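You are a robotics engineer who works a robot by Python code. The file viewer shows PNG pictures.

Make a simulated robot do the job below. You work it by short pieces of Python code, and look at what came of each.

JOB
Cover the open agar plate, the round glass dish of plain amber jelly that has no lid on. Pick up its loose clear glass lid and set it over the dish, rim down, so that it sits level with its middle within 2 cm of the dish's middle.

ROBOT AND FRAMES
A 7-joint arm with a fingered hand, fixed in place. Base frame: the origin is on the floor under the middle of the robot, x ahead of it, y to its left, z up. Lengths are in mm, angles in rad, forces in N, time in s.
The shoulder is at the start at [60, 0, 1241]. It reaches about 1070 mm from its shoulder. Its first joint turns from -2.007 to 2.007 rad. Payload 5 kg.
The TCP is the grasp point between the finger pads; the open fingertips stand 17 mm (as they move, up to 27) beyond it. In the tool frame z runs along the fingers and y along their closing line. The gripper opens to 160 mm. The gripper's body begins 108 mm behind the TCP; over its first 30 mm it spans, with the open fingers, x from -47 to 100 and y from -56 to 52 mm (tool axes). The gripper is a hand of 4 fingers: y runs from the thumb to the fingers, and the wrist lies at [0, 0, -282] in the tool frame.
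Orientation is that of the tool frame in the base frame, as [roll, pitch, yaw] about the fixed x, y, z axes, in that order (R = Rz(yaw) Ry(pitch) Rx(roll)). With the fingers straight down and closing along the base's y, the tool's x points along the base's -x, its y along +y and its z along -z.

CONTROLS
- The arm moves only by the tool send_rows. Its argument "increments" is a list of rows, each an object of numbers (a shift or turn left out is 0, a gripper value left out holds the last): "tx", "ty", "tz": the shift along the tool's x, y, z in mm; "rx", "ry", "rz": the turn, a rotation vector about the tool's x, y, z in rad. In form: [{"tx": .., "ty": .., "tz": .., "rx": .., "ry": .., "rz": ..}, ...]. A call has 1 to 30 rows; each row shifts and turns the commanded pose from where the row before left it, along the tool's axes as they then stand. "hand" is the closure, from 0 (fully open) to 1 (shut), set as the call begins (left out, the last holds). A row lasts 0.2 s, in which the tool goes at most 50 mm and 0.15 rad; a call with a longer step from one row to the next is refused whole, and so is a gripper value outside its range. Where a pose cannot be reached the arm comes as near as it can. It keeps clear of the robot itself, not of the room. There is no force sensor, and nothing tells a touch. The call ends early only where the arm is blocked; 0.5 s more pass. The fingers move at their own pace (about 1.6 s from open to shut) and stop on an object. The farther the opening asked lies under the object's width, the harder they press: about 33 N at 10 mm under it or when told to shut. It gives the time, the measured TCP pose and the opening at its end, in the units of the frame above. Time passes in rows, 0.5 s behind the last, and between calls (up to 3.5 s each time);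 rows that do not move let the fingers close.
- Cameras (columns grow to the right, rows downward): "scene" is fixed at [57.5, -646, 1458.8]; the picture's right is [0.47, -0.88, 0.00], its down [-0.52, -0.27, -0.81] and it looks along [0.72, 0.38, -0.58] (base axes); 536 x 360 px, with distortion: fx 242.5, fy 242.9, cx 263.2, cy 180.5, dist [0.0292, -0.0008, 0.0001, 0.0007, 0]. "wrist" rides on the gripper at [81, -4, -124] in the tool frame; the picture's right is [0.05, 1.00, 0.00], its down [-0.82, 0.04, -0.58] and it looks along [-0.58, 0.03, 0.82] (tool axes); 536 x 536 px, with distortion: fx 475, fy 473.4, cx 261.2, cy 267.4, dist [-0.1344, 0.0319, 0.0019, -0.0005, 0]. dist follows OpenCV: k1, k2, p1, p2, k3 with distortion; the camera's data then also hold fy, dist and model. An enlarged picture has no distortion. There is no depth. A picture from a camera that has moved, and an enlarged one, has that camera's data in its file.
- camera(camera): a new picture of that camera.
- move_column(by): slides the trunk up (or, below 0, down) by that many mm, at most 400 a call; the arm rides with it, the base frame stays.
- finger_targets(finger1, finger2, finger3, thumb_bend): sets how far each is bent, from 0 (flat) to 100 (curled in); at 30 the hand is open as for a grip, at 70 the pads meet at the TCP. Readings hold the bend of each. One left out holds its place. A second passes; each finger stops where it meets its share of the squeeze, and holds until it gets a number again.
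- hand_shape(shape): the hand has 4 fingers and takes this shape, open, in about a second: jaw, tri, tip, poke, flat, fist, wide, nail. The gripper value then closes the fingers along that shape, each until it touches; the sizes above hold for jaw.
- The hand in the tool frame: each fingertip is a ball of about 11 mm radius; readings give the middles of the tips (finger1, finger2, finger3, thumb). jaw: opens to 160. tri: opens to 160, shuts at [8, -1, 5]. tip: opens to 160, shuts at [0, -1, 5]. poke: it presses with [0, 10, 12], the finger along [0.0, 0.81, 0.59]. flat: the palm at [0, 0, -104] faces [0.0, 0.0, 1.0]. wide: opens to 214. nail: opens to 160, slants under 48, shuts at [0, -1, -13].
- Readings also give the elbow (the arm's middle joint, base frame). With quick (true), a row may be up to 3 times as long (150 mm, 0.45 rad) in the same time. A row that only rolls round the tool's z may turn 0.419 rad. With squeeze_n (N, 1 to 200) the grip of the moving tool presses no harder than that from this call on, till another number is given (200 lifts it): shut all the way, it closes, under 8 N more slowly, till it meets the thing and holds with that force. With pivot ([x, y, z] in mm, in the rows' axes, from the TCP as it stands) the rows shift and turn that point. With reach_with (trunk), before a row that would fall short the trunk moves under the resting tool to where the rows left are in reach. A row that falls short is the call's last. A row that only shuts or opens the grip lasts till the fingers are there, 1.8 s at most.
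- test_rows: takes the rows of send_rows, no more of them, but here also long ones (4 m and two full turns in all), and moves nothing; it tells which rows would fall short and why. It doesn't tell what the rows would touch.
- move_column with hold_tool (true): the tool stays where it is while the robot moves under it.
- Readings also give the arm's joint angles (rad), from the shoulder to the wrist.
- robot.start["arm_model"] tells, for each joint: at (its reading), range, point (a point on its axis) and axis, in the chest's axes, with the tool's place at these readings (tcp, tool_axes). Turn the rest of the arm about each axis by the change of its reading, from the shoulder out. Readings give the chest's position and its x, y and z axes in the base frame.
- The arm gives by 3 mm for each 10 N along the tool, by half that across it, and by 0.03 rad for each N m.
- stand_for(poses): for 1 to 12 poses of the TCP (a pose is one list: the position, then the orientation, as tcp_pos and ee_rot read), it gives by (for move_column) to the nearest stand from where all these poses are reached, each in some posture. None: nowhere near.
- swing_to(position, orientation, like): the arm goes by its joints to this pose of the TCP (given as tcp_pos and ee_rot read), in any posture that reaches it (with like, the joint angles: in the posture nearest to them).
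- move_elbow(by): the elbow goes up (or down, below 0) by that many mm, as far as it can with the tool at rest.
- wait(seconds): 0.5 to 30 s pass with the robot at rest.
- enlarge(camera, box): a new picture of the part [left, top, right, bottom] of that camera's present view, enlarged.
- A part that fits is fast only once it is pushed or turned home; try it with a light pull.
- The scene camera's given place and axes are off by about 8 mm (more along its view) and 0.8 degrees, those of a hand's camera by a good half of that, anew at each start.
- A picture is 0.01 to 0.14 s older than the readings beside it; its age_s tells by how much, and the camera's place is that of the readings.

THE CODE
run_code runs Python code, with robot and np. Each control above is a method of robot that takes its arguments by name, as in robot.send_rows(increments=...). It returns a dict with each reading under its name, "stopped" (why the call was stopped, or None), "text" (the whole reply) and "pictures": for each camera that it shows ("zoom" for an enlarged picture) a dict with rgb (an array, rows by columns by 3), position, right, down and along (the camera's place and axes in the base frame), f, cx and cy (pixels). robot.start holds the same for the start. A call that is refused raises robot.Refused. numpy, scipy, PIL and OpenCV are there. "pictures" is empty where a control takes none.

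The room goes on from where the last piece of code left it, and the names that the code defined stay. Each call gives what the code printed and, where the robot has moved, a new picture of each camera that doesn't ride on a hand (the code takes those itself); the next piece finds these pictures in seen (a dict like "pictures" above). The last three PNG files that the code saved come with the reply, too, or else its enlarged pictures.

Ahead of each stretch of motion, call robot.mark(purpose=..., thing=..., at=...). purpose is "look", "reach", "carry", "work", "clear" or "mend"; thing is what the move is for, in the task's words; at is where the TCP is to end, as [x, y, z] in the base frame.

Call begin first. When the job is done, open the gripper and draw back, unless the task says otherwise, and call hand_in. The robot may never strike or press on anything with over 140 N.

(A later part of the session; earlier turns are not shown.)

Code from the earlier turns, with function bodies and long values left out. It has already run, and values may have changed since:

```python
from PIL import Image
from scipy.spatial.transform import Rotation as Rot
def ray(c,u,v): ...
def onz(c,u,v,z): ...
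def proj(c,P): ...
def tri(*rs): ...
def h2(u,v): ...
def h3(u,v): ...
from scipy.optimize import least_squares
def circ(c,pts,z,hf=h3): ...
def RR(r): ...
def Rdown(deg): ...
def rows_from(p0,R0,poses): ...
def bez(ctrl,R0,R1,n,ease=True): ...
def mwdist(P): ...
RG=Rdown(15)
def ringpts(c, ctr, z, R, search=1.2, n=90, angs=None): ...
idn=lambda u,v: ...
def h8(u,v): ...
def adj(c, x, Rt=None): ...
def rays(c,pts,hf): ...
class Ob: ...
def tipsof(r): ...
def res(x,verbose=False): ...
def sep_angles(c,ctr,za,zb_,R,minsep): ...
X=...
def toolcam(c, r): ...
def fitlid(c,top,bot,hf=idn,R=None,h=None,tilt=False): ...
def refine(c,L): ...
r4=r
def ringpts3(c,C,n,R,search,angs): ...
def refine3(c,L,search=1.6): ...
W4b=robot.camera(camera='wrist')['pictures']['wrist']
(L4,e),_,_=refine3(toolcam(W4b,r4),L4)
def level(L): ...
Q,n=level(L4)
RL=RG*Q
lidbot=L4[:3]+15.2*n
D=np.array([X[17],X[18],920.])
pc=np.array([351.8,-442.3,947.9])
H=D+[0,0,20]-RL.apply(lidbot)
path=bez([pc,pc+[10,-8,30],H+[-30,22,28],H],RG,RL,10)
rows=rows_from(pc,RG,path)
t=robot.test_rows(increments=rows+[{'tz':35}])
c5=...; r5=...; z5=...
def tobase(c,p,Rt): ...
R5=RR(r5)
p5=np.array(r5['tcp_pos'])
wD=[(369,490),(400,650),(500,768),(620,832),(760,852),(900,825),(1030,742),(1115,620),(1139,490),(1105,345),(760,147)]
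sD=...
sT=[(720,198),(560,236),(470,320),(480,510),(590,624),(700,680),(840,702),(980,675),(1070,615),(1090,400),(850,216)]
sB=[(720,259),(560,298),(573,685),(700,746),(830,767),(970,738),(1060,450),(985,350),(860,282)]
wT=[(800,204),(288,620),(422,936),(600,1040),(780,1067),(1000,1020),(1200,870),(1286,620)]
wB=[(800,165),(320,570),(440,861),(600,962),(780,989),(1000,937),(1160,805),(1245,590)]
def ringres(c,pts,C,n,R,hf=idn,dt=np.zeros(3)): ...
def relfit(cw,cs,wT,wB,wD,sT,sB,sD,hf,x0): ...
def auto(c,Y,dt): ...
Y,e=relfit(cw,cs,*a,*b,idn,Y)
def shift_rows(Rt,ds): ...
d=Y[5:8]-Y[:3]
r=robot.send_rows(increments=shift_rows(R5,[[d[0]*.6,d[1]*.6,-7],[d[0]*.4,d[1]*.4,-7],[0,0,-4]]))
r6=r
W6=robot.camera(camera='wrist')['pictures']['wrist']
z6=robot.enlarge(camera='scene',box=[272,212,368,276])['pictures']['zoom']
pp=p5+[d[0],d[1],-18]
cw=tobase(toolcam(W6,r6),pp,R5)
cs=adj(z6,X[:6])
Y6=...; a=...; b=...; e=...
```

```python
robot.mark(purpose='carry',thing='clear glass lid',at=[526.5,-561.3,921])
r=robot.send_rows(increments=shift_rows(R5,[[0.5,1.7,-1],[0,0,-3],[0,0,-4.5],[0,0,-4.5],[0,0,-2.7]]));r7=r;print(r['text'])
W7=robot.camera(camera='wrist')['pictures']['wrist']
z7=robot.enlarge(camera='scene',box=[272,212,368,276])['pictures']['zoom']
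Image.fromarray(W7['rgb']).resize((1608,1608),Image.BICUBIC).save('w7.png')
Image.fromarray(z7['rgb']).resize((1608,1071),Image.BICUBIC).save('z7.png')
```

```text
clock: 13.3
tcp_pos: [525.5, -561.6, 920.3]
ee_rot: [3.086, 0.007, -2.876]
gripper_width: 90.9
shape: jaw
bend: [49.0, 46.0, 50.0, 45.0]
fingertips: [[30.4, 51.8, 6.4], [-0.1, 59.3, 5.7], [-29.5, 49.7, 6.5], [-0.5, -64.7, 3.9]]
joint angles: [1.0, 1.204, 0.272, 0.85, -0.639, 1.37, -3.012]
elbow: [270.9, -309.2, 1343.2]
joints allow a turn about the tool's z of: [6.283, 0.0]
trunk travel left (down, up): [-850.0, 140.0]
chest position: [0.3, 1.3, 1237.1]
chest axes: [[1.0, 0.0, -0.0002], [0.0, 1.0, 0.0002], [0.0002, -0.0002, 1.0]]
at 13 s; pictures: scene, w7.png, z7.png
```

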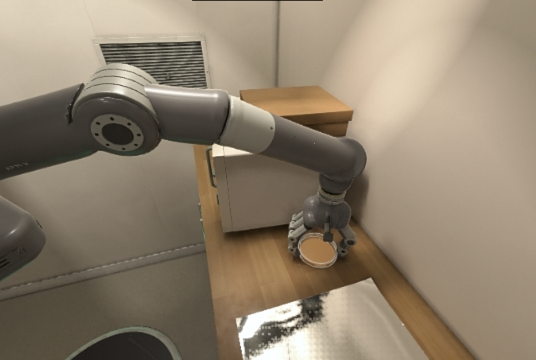

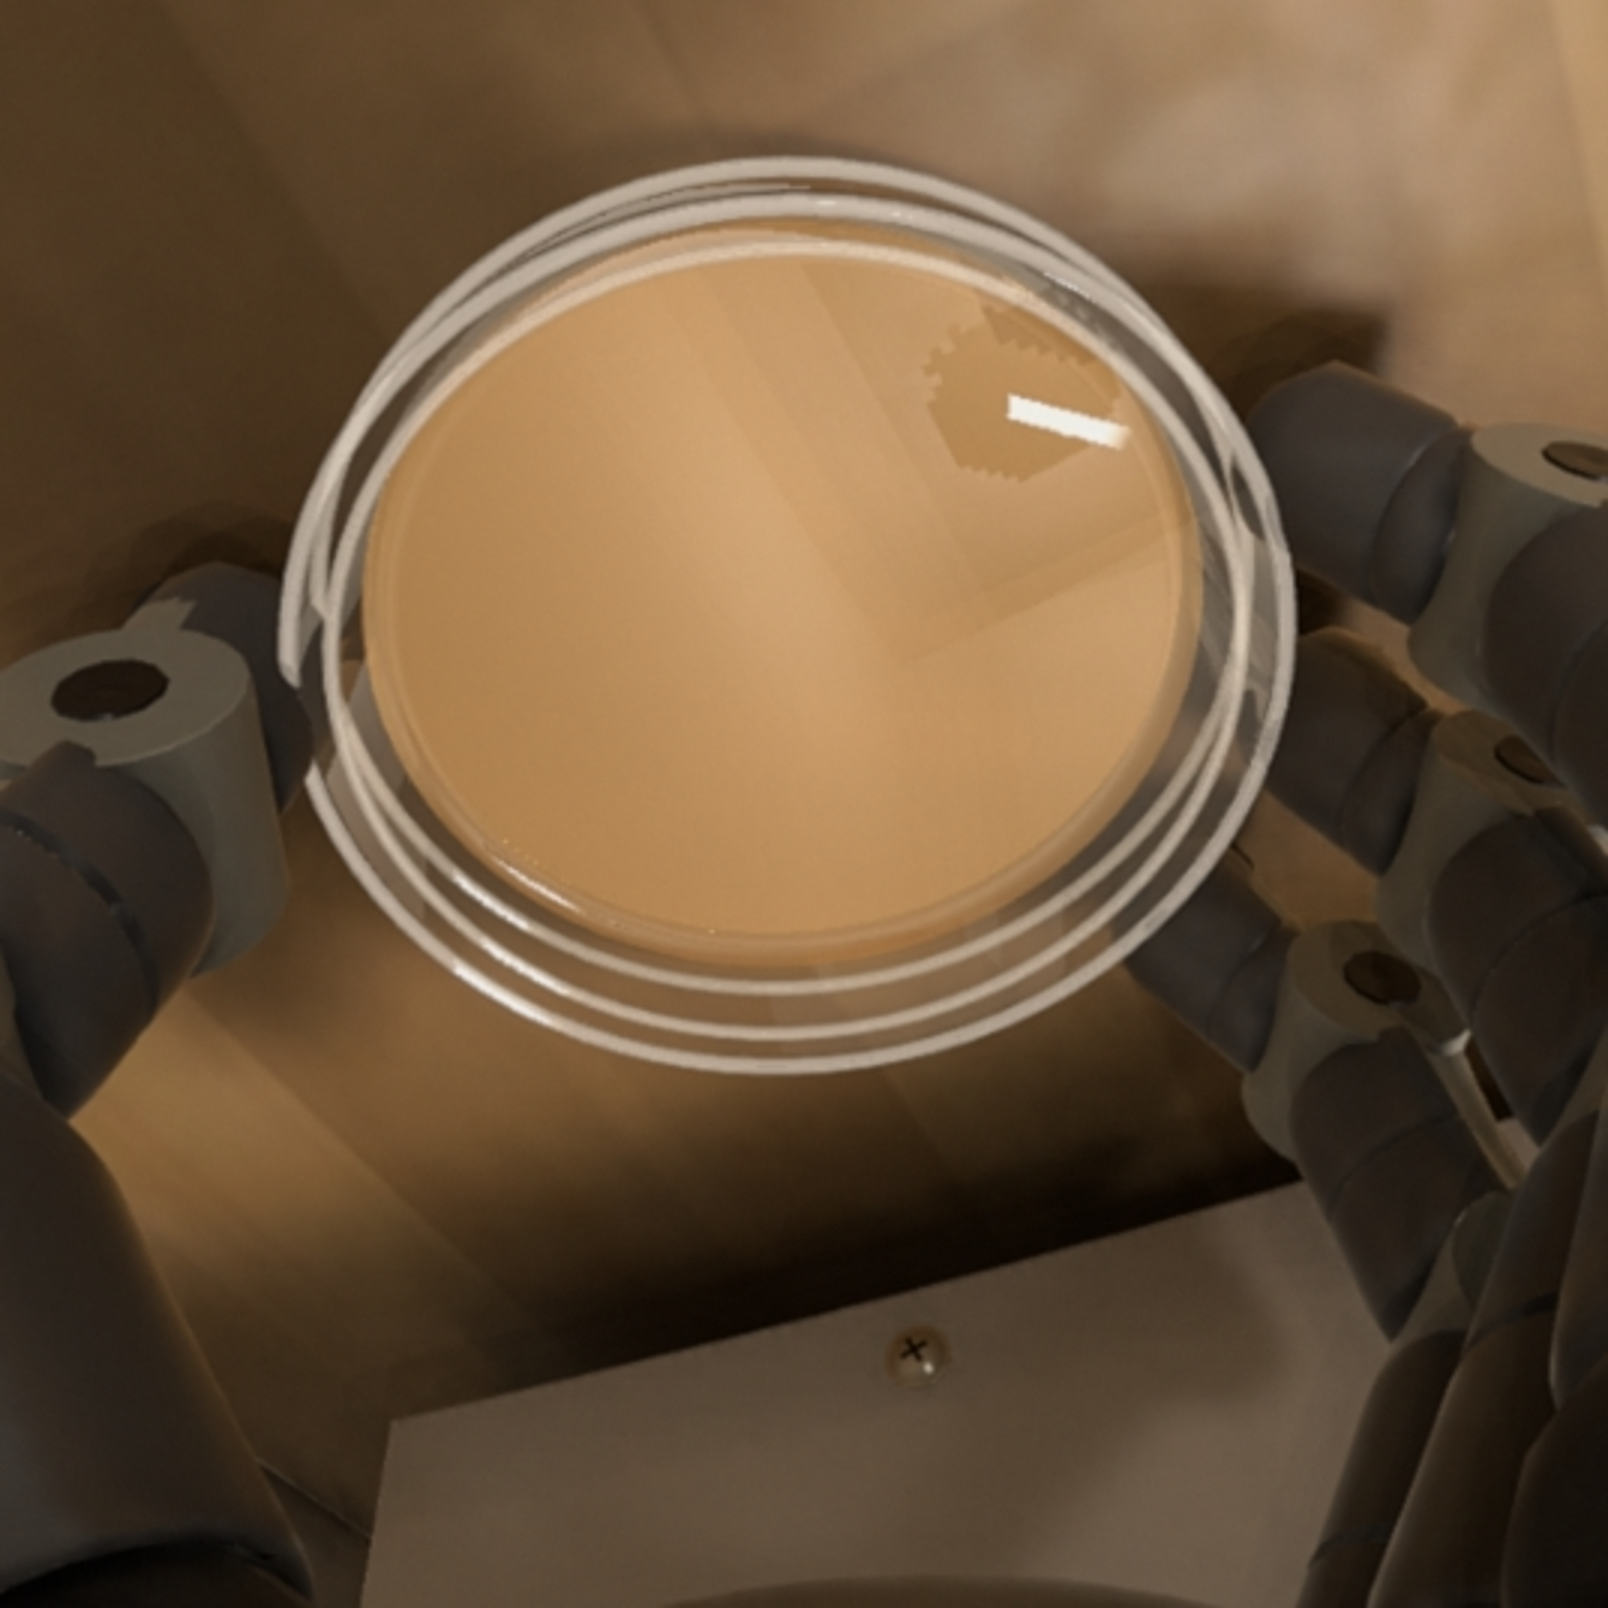

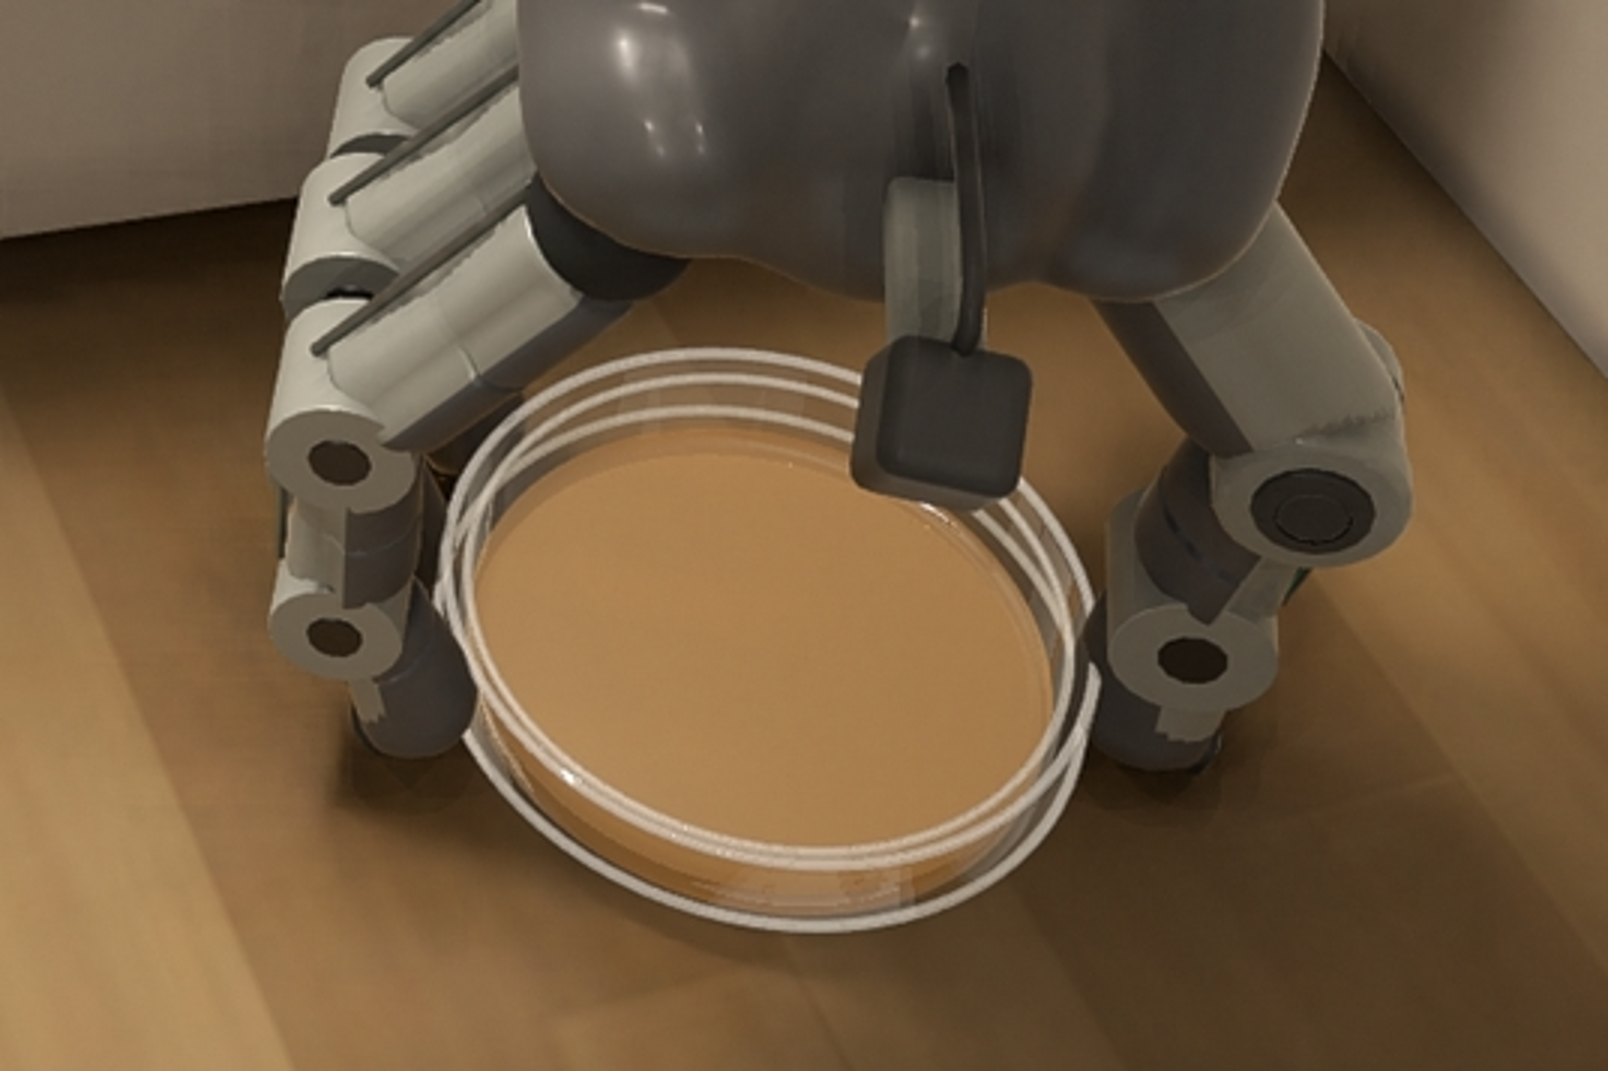

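```python
cw=tobase(toolcam(W7,r7),pp+[.5,1.7,-15.7],R5);cs=adj(z7,X[:6])
wD=[(800,246),(600,292),(450,390),(332,620),(400,840),(560,968),(790,1033),(1000,985),(1150,855),(1240,620),(1100,333)]
sT=[(720,354),(560,388),(450,520),(570,777),(700,840),(830,862),(960,838),(1060,500),(850,378)]
sB=[(720,411),(560,450),(560,835),(700,906),(830,926),(970,893),(1060,795),(840,432)]
Y7,e=relfit(cw,cs,wT,wB,wD,sT,sB,sD,h3,Y6+np.r_[.5,1.7,-15.7,np.zeros(9)])
print(Y7.round(3),e.std(),'dish - lid',(Y7[5:8]-Y7[:3]).round(2))
a=auto(cw,Y7,np.zeros(3));b=auto(cs,Y7,Y7[9:12]);print([len(q) for q in a+b])
Y7,e=relfit(cw,cs,*a,*b,idn,Y7)
print(Y7.round(3),e.std(),'dish - lid',(Y7[5:8]-Y7[:3]).round(2))
```

```text
[ 524.698 -562.164  908.902    0.007    0.012  525.255 -561.639  920.235   48.454    1.837    1.776   -0.854] 0.6323506672196793 dish - lid [ 0.56  0.53 11.33]
[40, 27, 45, 20, 33, 24]
[ 524.898 -562.338  908.375    0.002   -0.004  525.287 -562.26   920.636   48.444    1.735    0.94    -0.354] 0.09957384778217658 dish - lid [ 0.39  0.08 12.26]
at 13 s; pictures: none, as the robot has not moved
```

```python
pc=np.array([525.7,-561.5,920.8]);E=np.array([440.,-520,1060])
path=bez([pc,pc+[0,0,70],pc+[-20,8,115],E],R5,RG,8)
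rows=rows_from(pc,R5,path)
t=robot.test_rows(increments=rows);print(t['text'][:300])
robot.mark(purpose='clear',thing='clear glass lid',at=E.tolist())
r=robot.send_rows(increments=[{}],hand=0.22);print(r['gripper_width'],r['fingertips'],r['stopped'])
if r['gripper_width']>116 and 'every row' in t['text']:
    r=robot.send_rows(increments=rows,hand=0.0);print(r['text'])
r8=r
W8=robot.camera(camera='wrist')['pictures']['wrist']
z8=robot.enlarge(camera='scene',box=[290,228,346,272])['pictures']['zoom']
Image.fromarray(W8['rgb']).resize((1072,1072),Image.BICUBIC).save('w8.png')
Image.fromarray(z8['rgb']).resize((1608,1071),Image.BICUBIC).save('z8.png')
```

```text
every row is in reach
fingertips at the last pose, as now bent (base frame): [[398.0, -476.0, 1054.0], [425.0, -461.0, 1054.0], [457.0, -463.0, 1054.0], [457.0, -581.0, 1056.0]]
124.5 [[29.9, 73.4, 6.5], [-0.1, 73.1, 6.3], [-30.2, 73.0, 6.6], [0.3, -75.4, 4.0]] None
clock: 16.9
tcp_pos: [439.2, -518.0, 1061.4]
ee_rot: [-3.138, 0.002, -2.88]
gripper_width: 159.8
shape: jaw
bend: [30.0, 30.0, 29.0, 30.0]
fingertips: [[30.3, 91.2, 5.3], [-0.9, 91.6, 6.3], [-30.6, 91.0, 5.6], [0.2, -93.1, 4.2]]
joint angles: [1.152, 0.737, 0.333, 1.393, -0.597, 1.236, -2.95]
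elbow: [187.4, -256.4, 1504.2]
joints allow a turn about the tool's z of: [6.283, -0.175]
trunk travel left (down, up): [-850.0, 140.0]
chest position: [-0.2, -0.0, 1242.1]
chest axes: [[1.0, 0.0, 0.0001], [0.0, 1.0, 0.0001], [-0.0001, -0.0001, 1.0]]
at 17 s; pictures: scene, w8.png, z8.png
```

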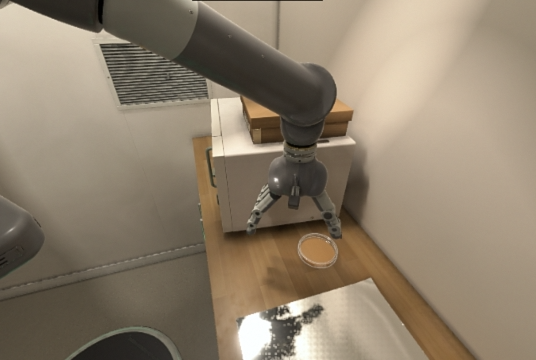

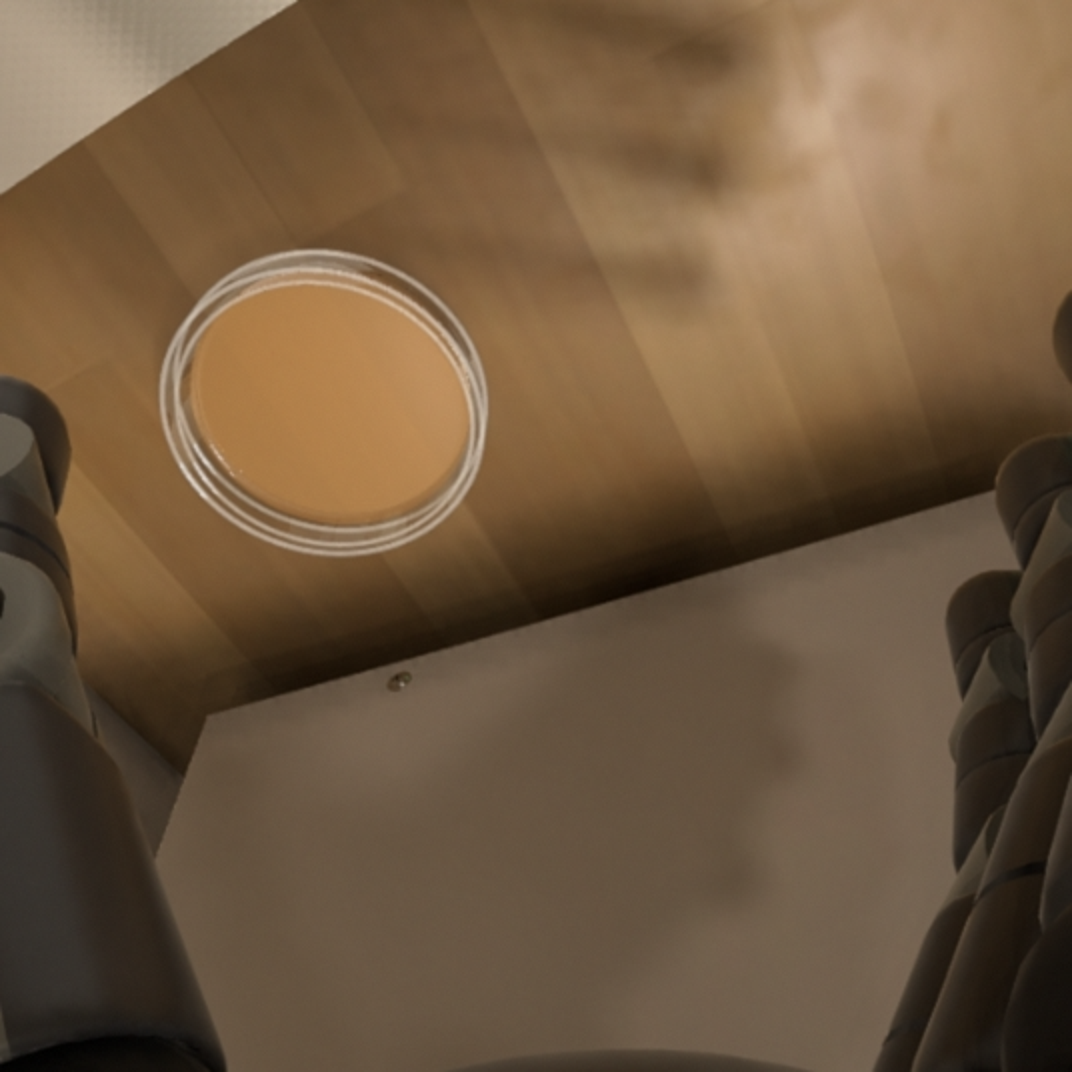

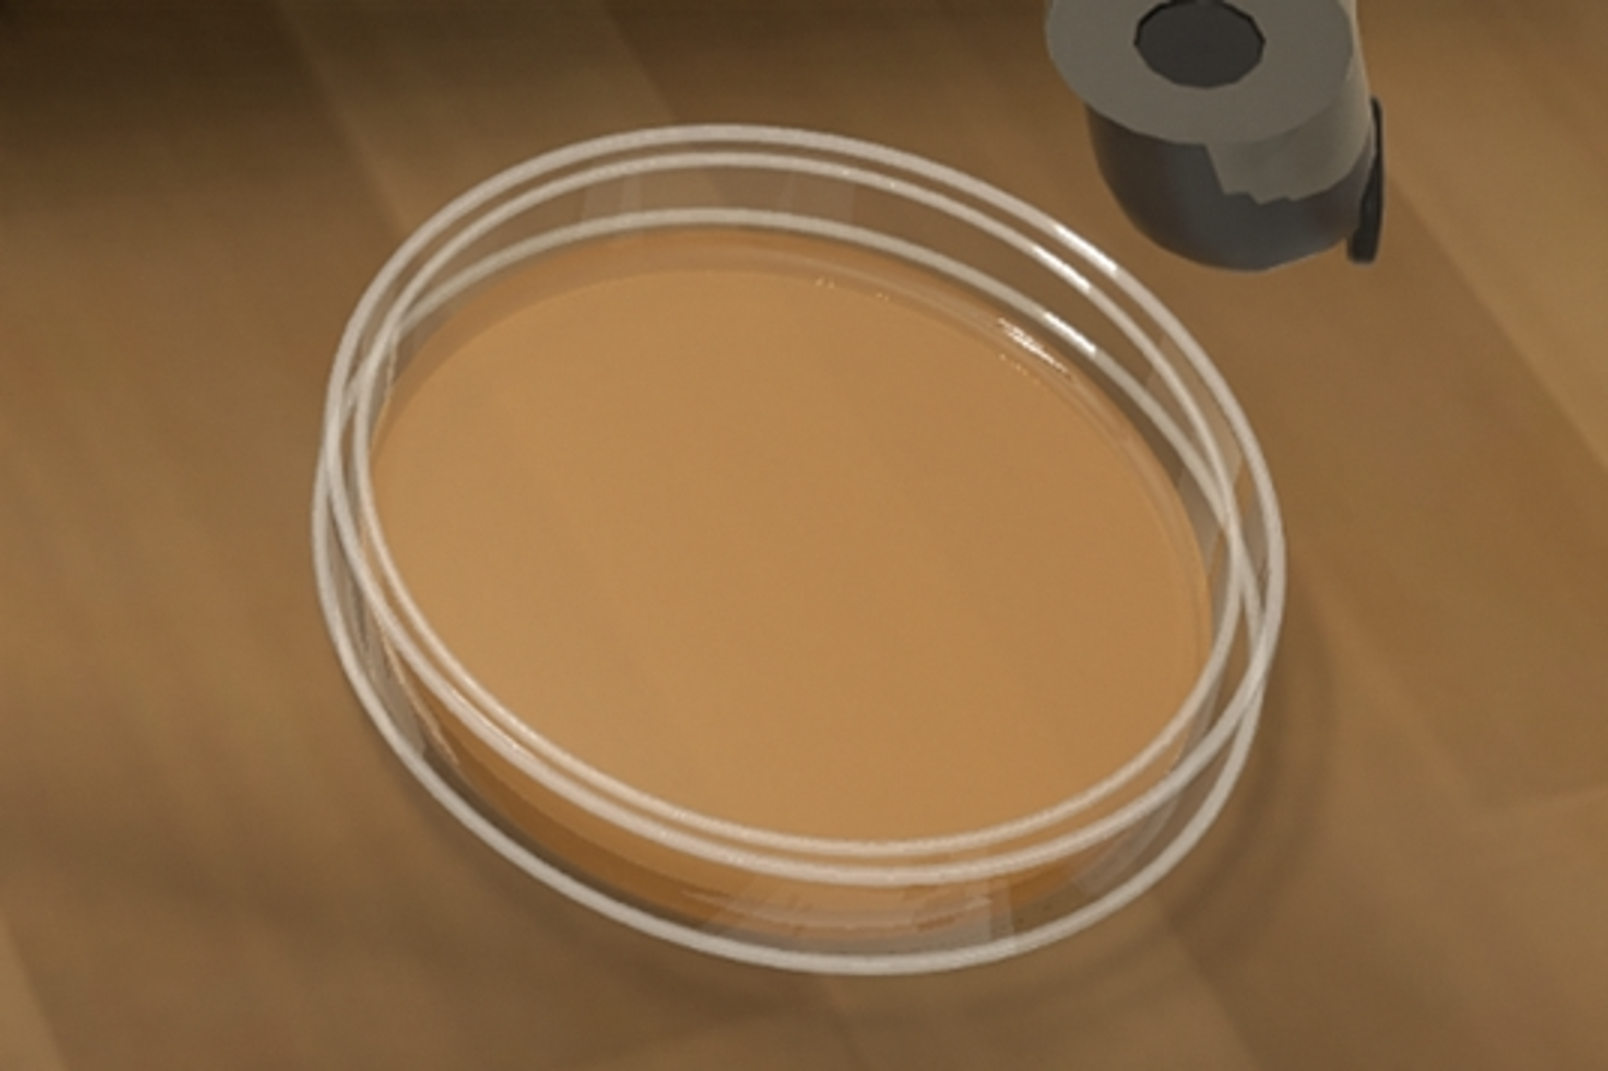

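Request:
hand_in()

```text
Handed in.
```

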